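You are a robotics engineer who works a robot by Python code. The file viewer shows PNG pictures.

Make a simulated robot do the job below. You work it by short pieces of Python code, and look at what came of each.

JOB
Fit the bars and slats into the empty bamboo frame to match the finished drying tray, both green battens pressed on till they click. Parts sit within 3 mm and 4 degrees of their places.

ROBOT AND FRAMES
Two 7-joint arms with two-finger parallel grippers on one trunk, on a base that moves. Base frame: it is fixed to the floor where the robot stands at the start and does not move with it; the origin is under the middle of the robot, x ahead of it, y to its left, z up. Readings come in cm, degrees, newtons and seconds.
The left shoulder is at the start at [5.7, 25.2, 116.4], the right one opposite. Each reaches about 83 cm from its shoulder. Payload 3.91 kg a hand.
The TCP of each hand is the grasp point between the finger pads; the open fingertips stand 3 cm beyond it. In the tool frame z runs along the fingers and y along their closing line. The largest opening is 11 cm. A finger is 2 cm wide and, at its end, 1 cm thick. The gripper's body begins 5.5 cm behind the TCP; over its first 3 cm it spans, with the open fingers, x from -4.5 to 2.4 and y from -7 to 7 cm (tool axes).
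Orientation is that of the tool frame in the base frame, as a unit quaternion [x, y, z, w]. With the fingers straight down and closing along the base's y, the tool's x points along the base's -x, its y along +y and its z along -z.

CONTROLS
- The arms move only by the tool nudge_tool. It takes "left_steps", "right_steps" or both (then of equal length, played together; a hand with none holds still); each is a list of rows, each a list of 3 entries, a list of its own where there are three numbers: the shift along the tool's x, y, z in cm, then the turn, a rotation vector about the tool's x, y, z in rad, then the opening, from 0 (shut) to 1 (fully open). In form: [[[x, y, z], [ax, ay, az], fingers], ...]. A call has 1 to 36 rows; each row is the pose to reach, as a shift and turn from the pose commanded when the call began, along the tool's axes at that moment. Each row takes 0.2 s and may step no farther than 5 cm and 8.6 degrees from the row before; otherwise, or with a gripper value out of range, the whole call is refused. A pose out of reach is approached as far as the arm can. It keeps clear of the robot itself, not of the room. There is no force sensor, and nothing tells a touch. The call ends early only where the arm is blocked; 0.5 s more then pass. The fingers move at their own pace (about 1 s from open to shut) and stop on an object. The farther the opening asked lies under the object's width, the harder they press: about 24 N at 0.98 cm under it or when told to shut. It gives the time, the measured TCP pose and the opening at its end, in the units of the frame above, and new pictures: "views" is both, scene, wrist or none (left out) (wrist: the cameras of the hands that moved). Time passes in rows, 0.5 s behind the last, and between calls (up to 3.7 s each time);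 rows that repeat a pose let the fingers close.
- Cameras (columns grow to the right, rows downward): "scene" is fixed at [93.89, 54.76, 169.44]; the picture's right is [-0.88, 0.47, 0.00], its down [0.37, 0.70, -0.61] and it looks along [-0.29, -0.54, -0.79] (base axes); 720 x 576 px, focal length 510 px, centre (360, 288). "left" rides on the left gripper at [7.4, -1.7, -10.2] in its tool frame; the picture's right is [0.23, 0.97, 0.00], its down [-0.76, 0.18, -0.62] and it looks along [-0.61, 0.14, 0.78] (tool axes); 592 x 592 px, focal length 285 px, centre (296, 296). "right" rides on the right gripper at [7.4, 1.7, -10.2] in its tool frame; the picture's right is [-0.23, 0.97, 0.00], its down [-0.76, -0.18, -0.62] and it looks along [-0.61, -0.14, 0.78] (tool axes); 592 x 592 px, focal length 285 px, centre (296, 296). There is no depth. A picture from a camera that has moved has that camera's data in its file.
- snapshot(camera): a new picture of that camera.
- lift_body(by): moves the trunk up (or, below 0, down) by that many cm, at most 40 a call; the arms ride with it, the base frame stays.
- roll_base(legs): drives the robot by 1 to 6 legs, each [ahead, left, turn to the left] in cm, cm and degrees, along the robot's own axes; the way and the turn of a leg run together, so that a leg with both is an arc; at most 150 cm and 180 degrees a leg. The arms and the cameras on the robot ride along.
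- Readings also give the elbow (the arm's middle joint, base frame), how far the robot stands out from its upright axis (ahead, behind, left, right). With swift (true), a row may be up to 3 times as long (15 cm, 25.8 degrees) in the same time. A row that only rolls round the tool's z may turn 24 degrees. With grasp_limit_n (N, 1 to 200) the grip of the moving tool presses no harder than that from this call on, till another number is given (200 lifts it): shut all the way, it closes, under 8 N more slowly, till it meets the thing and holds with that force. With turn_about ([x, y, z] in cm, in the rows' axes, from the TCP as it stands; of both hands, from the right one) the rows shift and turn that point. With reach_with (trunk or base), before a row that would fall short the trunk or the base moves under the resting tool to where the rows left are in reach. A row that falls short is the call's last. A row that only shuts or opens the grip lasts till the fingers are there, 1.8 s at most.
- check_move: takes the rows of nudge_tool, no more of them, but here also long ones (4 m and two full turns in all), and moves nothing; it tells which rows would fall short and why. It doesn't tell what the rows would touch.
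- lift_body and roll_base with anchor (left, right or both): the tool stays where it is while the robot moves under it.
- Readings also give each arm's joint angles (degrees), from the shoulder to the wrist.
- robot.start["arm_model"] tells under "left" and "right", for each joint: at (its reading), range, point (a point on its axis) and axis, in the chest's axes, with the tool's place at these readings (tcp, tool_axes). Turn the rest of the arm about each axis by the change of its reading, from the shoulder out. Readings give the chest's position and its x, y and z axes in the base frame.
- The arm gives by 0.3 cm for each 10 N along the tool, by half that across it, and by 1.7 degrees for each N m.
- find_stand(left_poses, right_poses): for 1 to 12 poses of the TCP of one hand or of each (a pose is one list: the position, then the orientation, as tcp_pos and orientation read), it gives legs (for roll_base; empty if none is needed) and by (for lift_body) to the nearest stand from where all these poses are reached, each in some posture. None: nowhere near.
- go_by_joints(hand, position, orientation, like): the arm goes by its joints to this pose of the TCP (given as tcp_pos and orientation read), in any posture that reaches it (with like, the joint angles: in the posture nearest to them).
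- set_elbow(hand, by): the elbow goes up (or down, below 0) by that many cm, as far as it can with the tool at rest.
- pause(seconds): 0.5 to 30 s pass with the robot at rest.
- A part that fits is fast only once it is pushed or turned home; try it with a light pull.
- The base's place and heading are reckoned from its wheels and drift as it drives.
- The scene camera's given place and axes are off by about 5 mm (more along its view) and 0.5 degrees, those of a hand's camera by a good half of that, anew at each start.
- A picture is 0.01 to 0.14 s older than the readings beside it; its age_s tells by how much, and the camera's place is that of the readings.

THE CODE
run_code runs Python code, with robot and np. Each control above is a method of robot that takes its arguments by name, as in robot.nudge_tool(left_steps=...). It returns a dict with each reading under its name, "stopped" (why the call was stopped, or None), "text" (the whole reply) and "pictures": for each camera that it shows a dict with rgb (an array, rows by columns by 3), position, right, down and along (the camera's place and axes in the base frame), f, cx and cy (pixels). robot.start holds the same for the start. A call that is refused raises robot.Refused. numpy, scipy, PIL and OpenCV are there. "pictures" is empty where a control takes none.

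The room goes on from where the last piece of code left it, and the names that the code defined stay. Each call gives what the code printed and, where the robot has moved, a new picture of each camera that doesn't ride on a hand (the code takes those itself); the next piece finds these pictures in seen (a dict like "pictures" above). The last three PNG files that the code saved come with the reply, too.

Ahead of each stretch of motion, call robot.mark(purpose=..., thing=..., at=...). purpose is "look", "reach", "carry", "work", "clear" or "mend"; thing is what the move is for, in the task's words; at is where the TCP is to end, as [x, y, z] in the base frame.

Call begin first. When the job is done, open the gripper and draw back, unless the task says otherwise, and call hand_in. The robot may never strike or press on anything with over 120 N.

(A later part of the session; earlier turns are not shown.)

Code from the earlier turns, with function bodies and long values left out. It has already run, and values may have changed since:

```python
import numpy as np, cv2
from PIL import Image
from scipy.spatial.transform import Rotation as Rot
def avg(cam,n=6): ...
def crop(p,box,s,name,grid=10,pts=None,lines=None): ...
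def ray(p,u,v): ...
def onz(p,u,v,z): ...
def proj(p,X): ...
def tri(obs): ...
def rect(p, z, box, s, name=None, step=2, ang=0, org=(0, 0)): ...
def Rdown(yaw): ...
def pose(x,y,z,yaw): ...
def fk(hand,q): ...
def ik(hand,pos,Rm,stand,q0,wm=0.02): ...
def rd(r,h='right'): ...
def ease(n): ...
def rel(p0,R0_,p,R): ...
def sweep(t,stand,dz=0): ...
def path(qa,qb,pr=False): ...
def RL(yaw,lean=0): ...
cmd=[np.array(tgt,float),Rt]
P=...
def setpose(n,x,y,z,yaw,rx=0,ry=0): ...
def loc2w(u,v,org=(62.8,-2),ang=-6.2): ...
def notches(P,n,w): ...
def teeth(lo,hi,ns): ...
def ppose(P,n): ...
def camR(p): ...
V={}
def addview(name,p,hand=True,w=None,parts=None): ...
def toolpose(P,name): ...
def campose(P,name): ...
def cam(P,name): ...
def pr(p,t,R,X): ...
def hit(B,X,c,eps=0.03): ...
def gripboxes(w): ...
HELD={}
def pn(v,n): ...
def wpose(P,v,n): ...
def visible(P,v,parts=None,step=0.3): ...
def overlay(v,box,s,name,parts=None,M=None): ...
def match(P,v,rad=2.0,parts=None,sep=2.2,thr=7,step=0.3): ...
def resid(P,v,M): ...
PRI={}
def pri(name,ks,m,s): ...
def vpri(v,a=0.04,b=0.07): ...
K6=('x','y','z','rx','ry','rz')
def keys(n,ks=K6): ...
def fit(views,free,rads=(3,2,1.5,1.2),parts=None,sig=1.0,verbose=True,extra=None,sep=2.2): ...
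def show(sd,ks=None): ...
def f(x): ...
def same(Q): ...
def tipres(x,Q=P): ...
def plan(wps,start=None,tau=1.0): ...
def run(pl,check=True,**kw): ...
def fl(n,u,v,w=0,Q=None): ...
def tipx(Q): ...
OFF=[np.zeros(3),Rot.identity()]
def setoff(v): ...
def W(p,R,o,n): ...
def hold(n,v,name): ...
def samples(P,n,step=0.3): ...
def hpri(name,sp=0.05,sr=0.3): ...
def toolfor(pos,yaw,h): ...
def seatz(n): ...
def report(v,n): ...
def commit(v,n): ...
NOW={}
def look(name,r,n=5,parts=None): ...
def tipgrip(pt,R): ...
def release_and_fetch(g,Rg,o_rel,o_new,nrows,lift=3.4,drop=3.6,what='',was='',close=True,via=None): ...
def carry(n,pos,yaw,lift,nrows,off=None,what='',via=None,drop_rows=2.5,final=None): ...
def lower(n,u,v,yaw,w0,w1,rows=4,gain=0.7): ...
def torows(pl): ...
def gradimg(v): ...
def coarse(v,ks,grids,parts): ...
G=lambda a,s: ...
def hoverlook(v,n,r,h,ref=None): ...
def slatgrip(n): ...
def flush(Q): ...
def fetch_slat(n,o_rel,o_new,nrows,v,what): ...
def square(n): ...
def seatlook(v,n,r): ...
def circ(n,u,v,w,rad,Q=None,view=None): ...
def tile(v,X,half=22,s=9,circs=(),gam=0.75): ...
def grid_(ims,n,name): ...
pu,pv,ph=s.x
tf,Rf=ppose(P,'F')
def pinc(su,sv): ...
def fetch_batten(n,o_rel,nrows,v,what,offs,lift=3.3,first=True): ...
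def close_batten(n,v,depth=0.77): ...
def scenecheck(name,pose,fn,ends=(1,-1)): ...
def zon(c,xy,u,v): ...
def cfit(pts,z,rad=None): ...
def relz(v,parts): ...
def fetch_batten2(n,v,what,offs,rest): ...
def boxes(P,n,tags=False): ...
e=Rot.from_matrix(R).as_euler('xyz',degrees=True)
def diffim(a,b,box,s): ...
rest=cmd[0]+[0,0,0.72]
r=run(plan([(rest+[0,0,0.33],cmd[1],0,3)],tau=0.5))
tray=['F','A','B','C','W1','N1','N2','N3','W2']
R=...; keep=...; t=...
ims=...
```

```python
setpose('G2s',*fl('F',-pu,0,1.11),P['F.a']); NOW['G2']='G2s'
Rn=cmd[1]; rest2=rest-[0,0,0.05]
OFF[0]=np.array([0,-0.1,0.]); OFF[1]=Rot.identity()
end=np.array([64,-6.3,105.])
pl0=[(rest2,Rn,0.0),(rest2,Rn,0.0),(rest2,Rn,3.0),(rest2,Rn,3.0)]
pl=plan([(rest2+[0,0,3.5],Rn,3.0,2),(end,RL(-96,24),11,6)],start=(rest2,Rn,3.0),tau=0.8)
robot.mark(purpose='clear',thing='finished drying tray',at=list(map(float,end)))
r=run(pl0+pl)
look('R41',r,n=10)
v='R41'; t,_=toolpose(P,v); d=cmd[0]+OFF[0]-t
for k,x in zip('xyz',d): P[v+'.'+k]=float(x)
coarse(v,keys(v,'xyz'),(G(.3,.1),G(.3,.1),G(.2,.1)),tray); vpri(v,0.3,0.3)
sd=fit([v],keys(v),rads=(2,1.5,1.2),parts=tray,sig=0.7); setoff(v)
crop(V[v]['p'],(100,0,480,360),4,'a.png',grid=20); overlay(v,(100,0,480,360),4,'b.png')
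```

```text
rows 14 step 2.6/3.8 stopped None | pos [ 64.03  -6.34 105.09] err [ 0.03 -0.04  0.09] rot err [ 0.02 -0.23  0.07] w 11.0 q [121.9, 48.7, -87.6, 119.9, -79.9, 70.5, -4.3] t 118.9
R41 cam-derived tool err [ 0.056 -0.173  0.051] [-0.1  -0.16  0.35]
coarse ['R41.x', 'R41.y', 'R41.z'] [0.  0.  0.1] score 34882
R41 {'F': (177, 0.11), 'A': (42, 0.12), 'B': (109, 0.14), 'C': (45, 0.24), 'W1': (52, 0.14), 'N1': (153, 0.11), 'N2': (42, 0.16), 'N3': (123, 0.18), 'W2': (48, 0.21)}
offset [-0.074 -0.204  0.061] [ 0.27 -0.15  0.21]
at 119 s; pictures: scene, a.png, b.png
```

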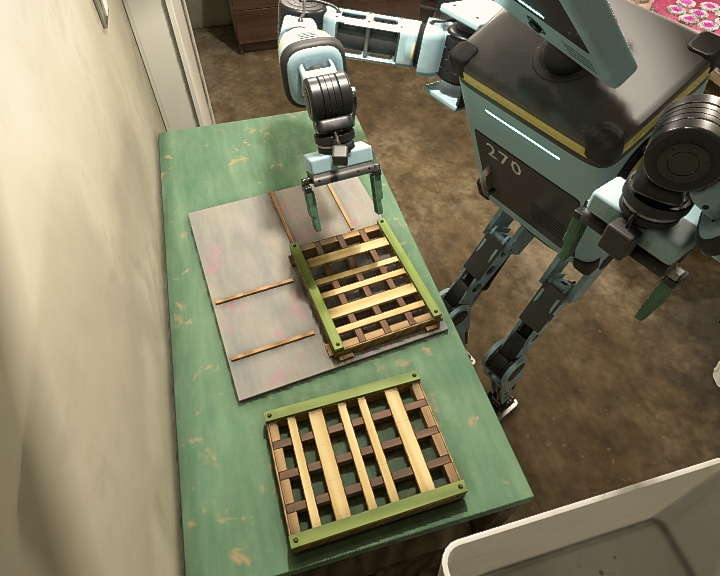

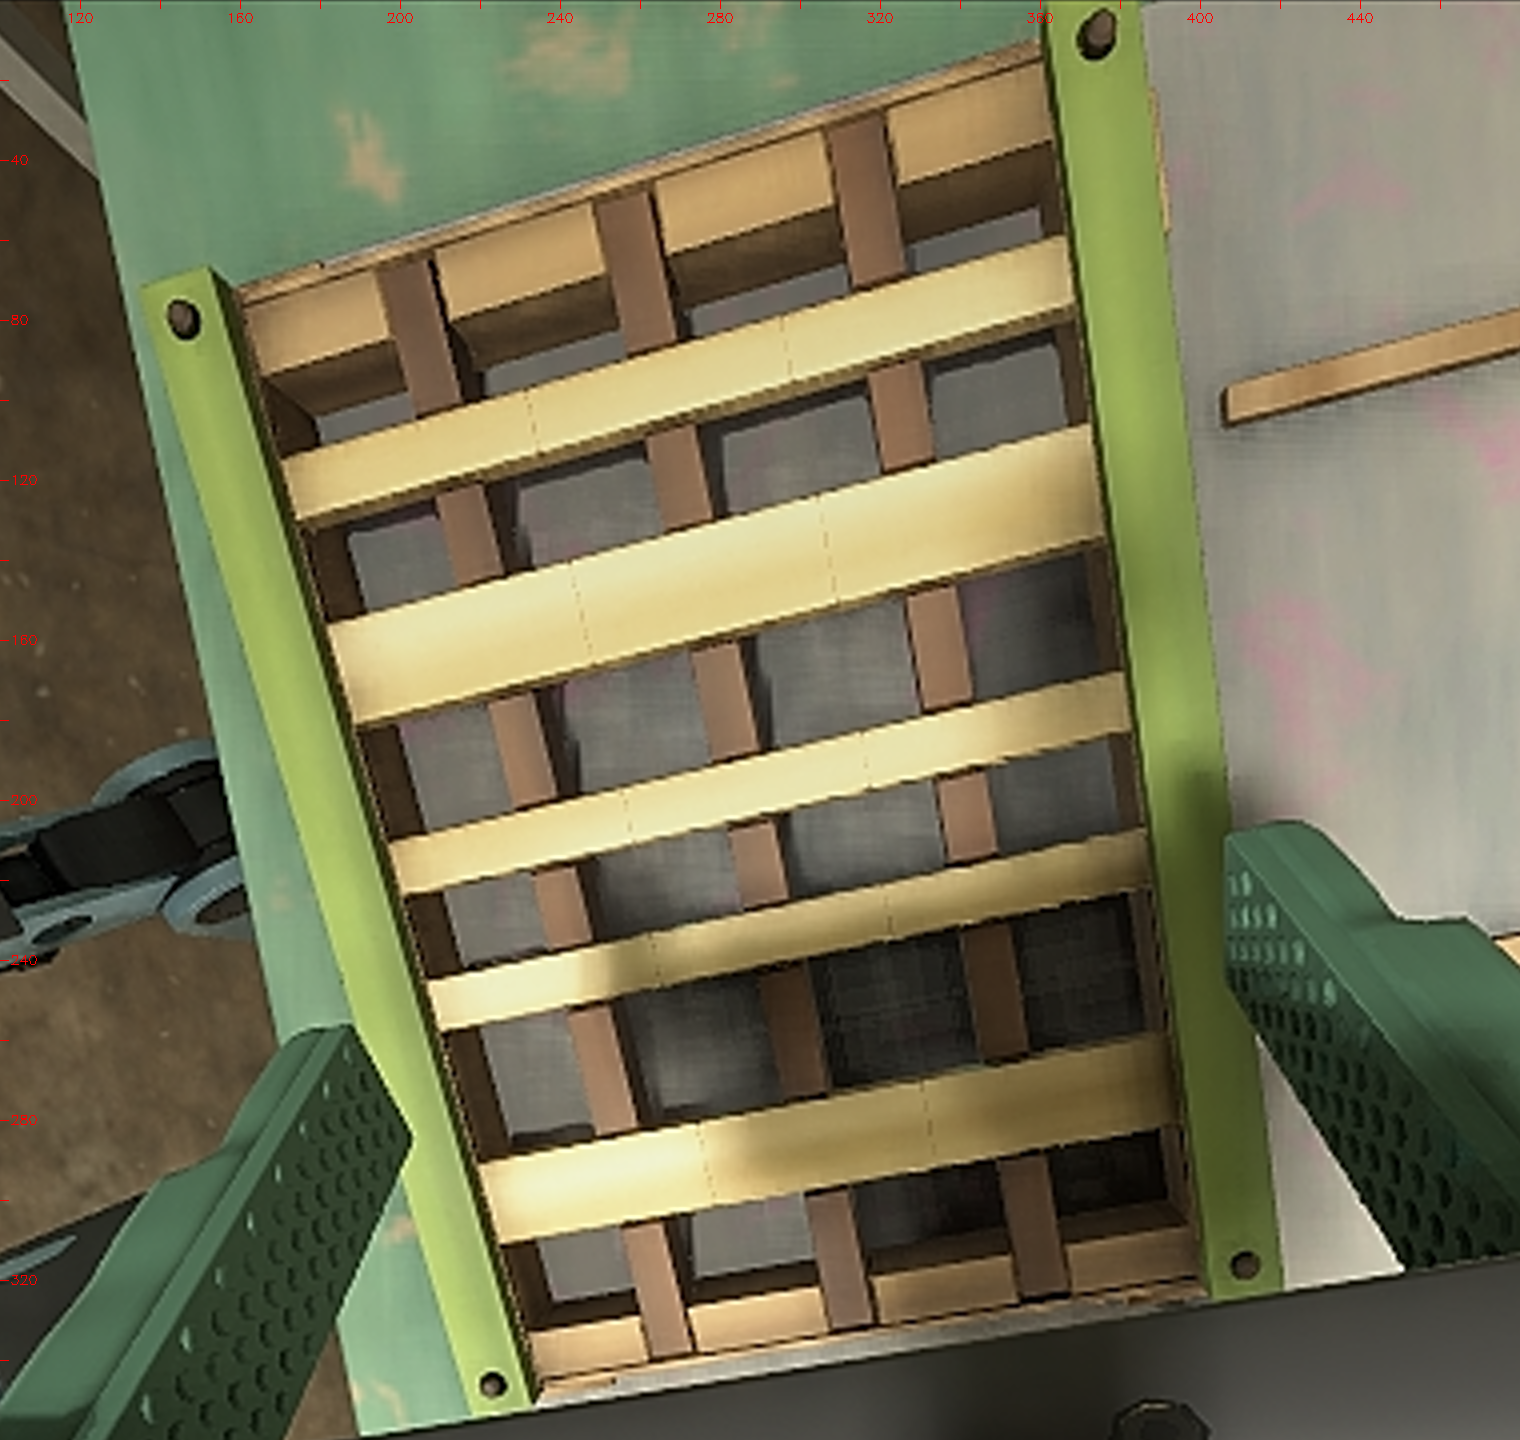

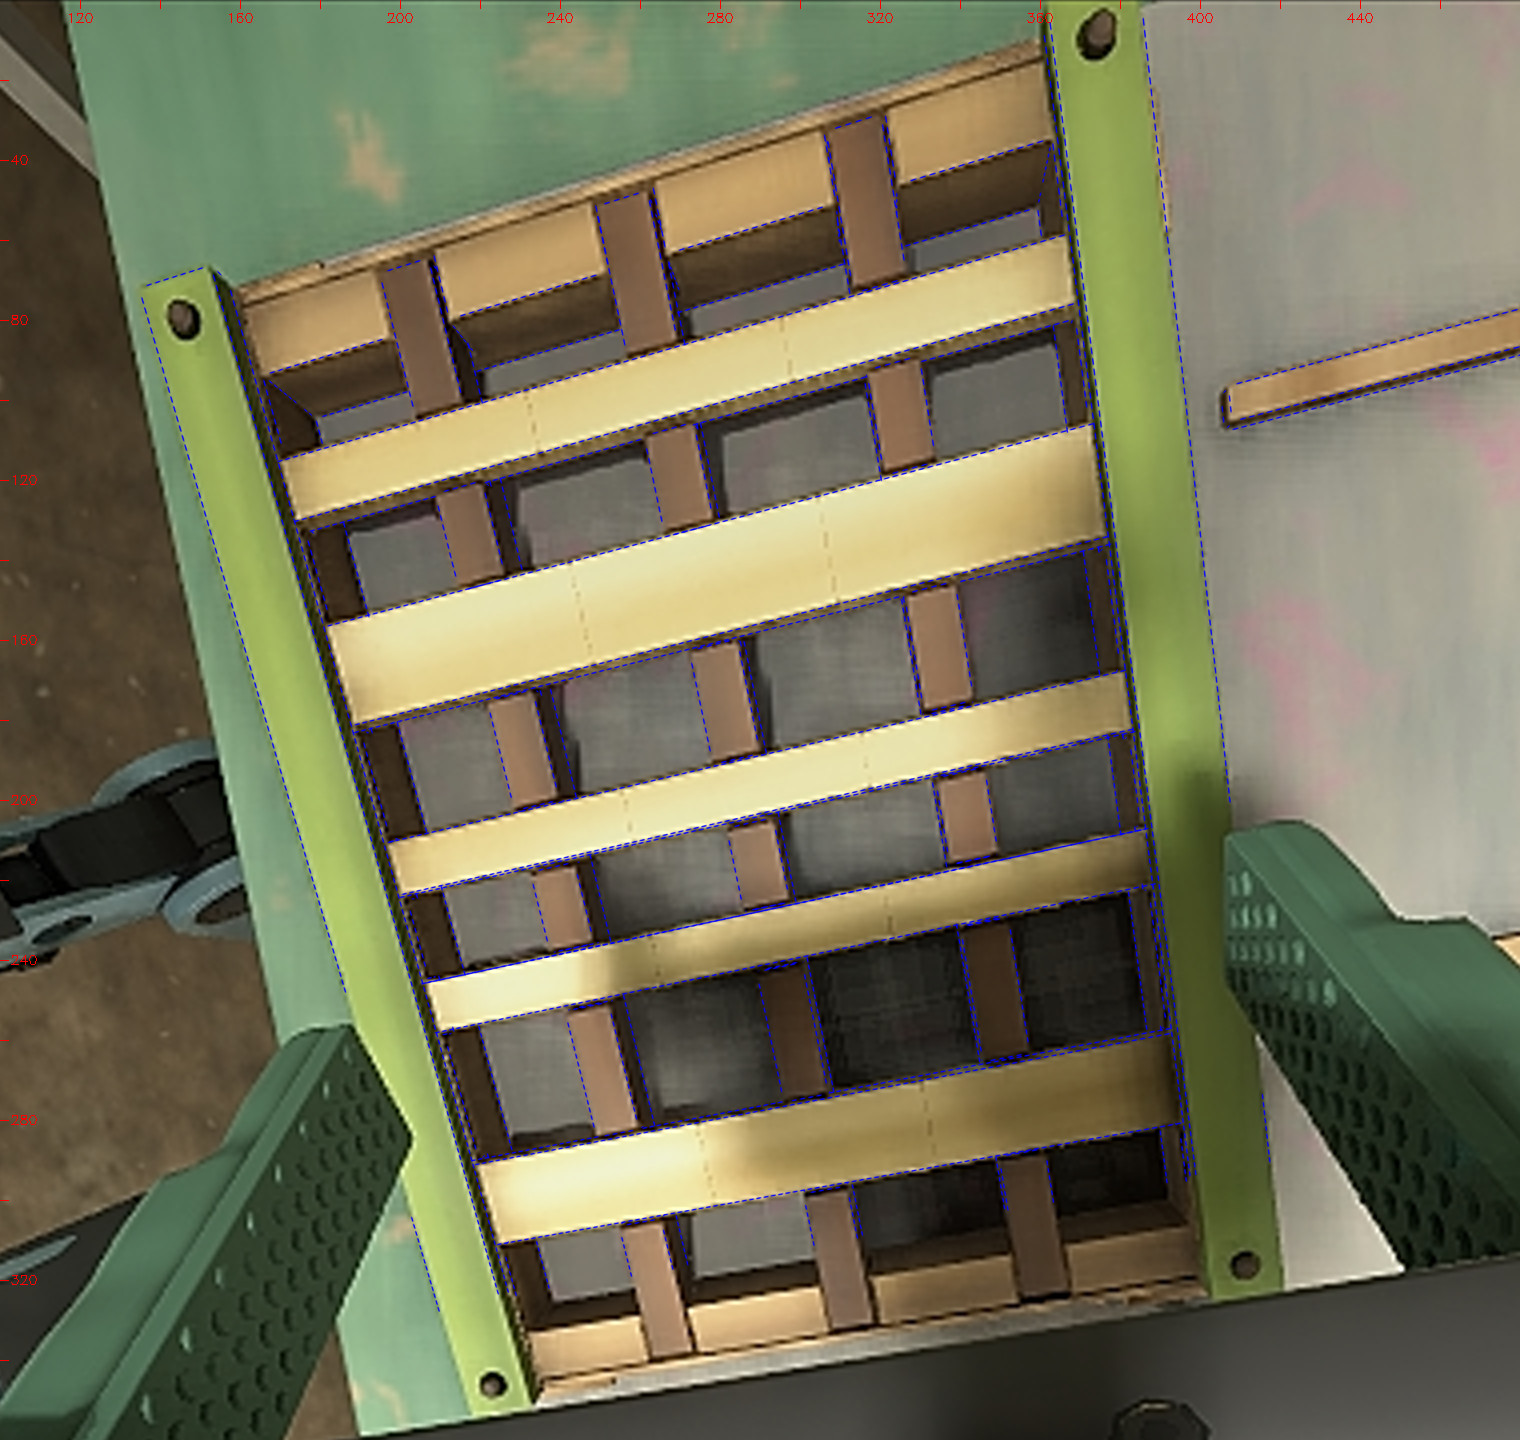

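```python
S=avg('scene',10); addview('S9',S,hand=False)
for k in K6: P['S9.'+k]=P['S0.'+k]
for k,q in NOW.items(): HELD[('S9',k)]=q
vpri('S9',1,1)
seated=[q for q in NOW.values()]
for q in seated:
    for k,s in zip(('x','y','z','a','rx','ry'),(0.15,0.15,0.15,0.5,0.5,0.5)): PRI[q+'.'+k]=(P[q+'.'+k],s)
free=keys('R41')+keys('S9')+[k for q in seated for k in keys(q,('x','y','z','a'))]+['G1s.rx','G2s.rx']
sd=fit(['R41','S9'],free,rads=(1.5,1.2),parts=tray+['G1','G2'],sig=0.7)
tg={'A':(P['bp'],0),'C':(0,0),'B':(-P['bp'],0),'N1':(0,P['s0']),'W1':(0,P['s1']),'N2':(0,P['s2']),'N3':(0,P['s3']),'W2':(0,P['s4']),'G1':(pu,0),'G2':(-pu,0)}
for n,q in NOW.items():
    t,R=ppose(P,q); l=Rf.T@(t-tf); print(n,'off (mm)',(10*(l[:2]-tg[n])).round(1),'top above frame (mm) %.1f +-%.1f'%(10*l[2],10*sd[q+'.z']),'yaw %.2f'%(P[q+'.a']-P['F.a']),'pitch %.2f'%P[q+'.rx'])
ims=[tile('R41',fl('F',su*pu,sv*pv,1.2),half=11,s=18,circs=[circ('F',su*pu,sv*pv,1.11,0.38),circ('F',su*pu,sv*pv,ph,0.18)]) for su,sv in((-1,1),(1,1),(-1,-1),(1,-1))]
grid_(ims,4,'a.png')
crop(S,(240,190,490,570),4,'b.png',grid=0)
d=np.abs(S['rgb'].astype(float)-V['S0']['img']).sum(2); Image.fromarray(np.clip(d,0,255).astype(np.uint8)).save('c.png')
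```

```text
R41 {'F': (179, 0.06), 'A': (48, 0.12), 'B': (109, 0.09), 'C': (46, 0.22), 'W1': (56, 0.07), 'N1': (159, 0.13), 'N2': (43, 0.07), 'N3': (129, 0.13), 'W2': (52, 0.11), 'G1': (55, 0.21), 'G2': (182, 0.07)}
S9 {'F': (100, 0.06), 'A': (27, 0.1), 'B': (70, 0.15), 'C': (61, 0.15), 'W1': (39, 0.03), 'N1': (42, 0.06), 'N2': (56, 0.12), 'N3': (92, 0.09), 'W2': (61, 0.06), 'G1': (57, 0.12), 'G2': (92, 0.05)}
A off (mm) [0.  0.5] top above frame (mm) -0.5 +-0.7 yaw 0.14 pitch 0.00
C off (mm) [-0.7  0.2] top above frame (mm) -1.1 +-0.8 yaw 0.00 pitch 0.00
B off (mm) [-0.3 -0.5] top above frame (mm) -0.0 +-0.9 yaw 0.10 pitch 0.00
W1 off (mm) [0.2 0.6] top above frame (mm) 1.6 +-0.4 yaw 0.10 pitch 0.00
N1 off (mm) [-0.8  0.2] top above frame (mm) 1.8 +-0.4 yaw -0.03 pitch 0.00
N2 off (mm) [0.3 0.3] top above frame (mm) 1.9 +-0.5 yaw 0.18 pitch 0.00
N3 off (mm) [-1.2  0.6] top above frame (mm) 1.6 +-0.5 yaw 0.01 pitch 0.00
W2 off (mm) [-0.3  0.3] top above frame (mm) 1.3 +-0.7 yaw -0.07 pitch 0.00
G1 off (mm) [ 0.2 -0.3] top above frame (mm) 11.3 +-0.8 yaw 0.28 pitch 0.01
G2 off (mm) [ 0.1 -0.1] top above frame (mm) 11.2 +-0.9 yaw 0.10 pitch -0.02
at 119 s; pictures: a.png, b.png, c.png
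```

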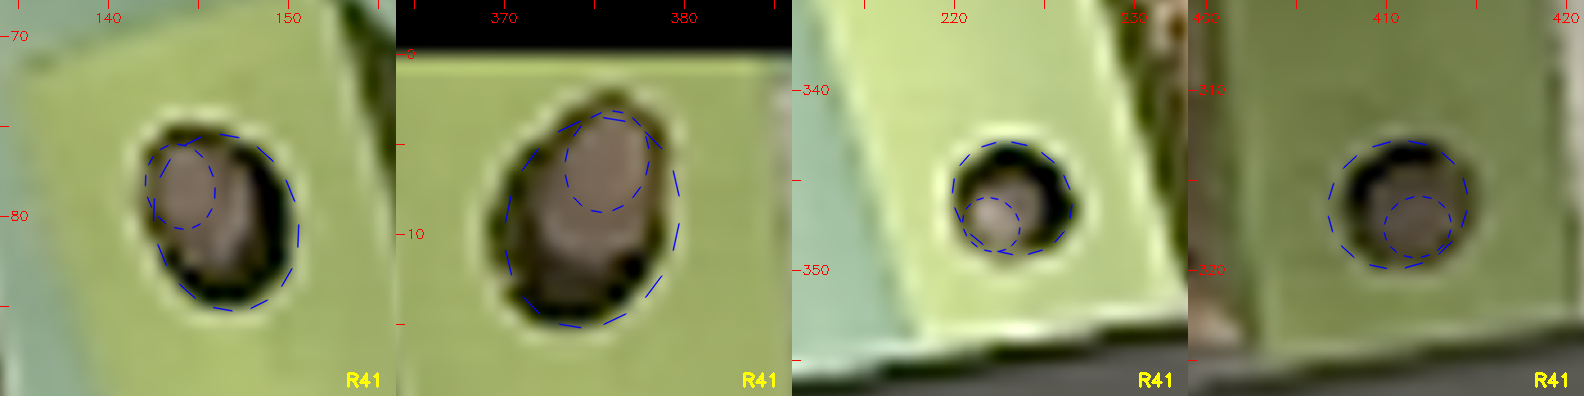

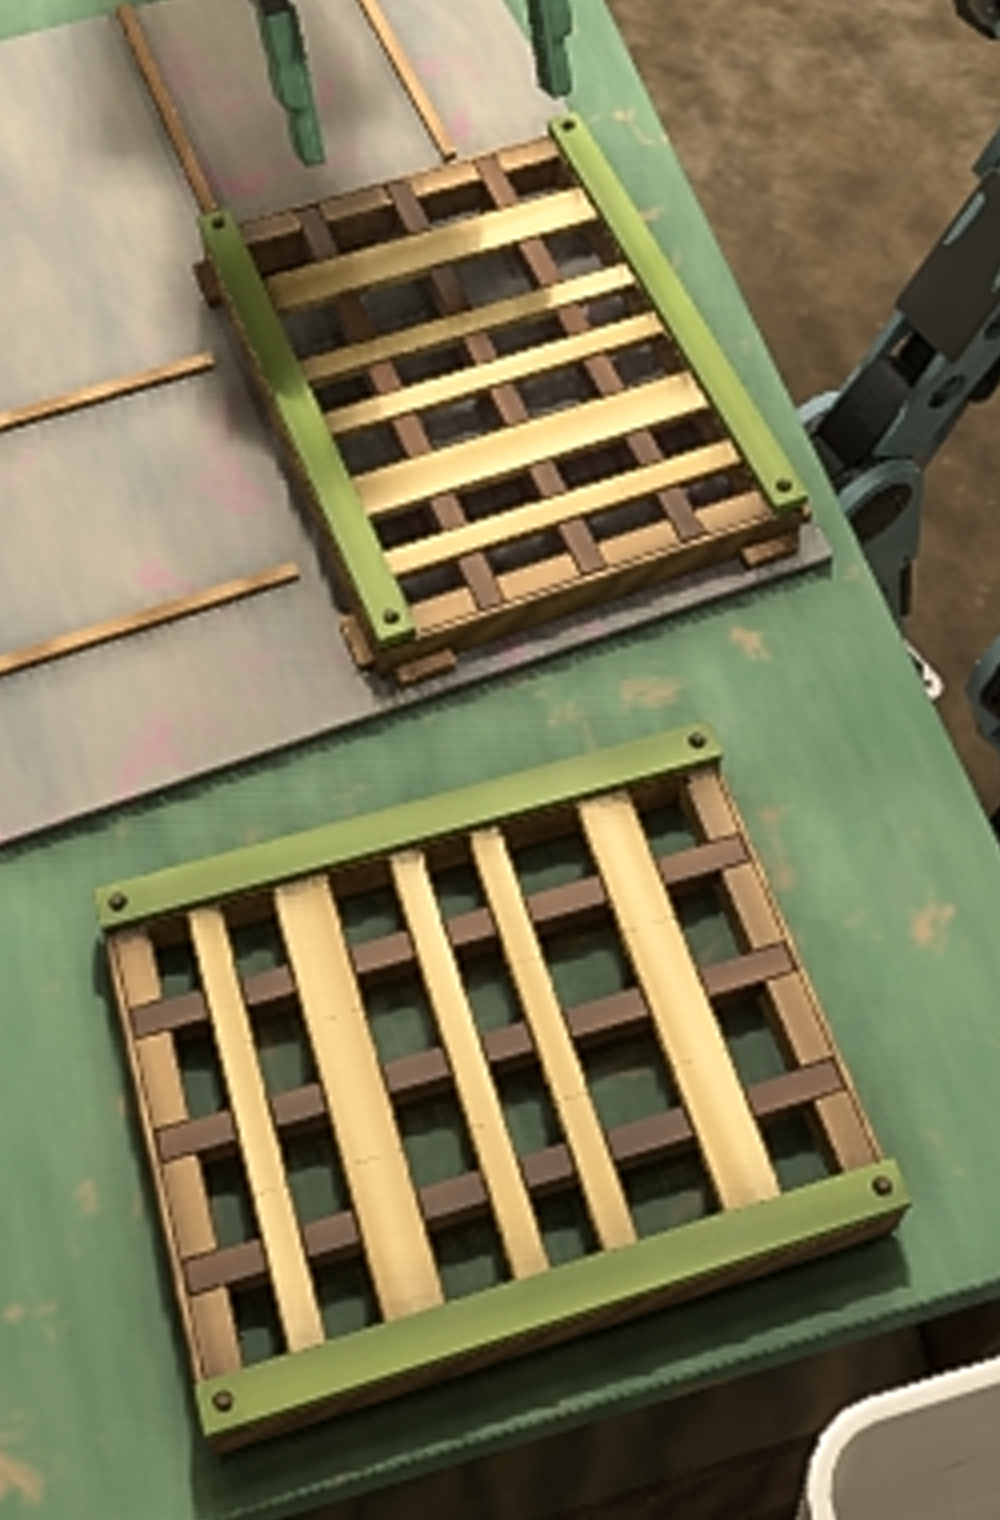

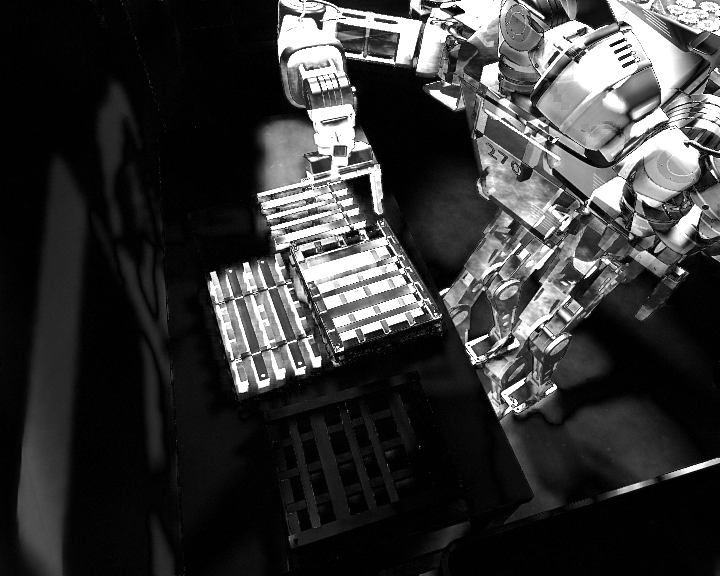

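Request:
hand_in()

```text
Handed in.
```

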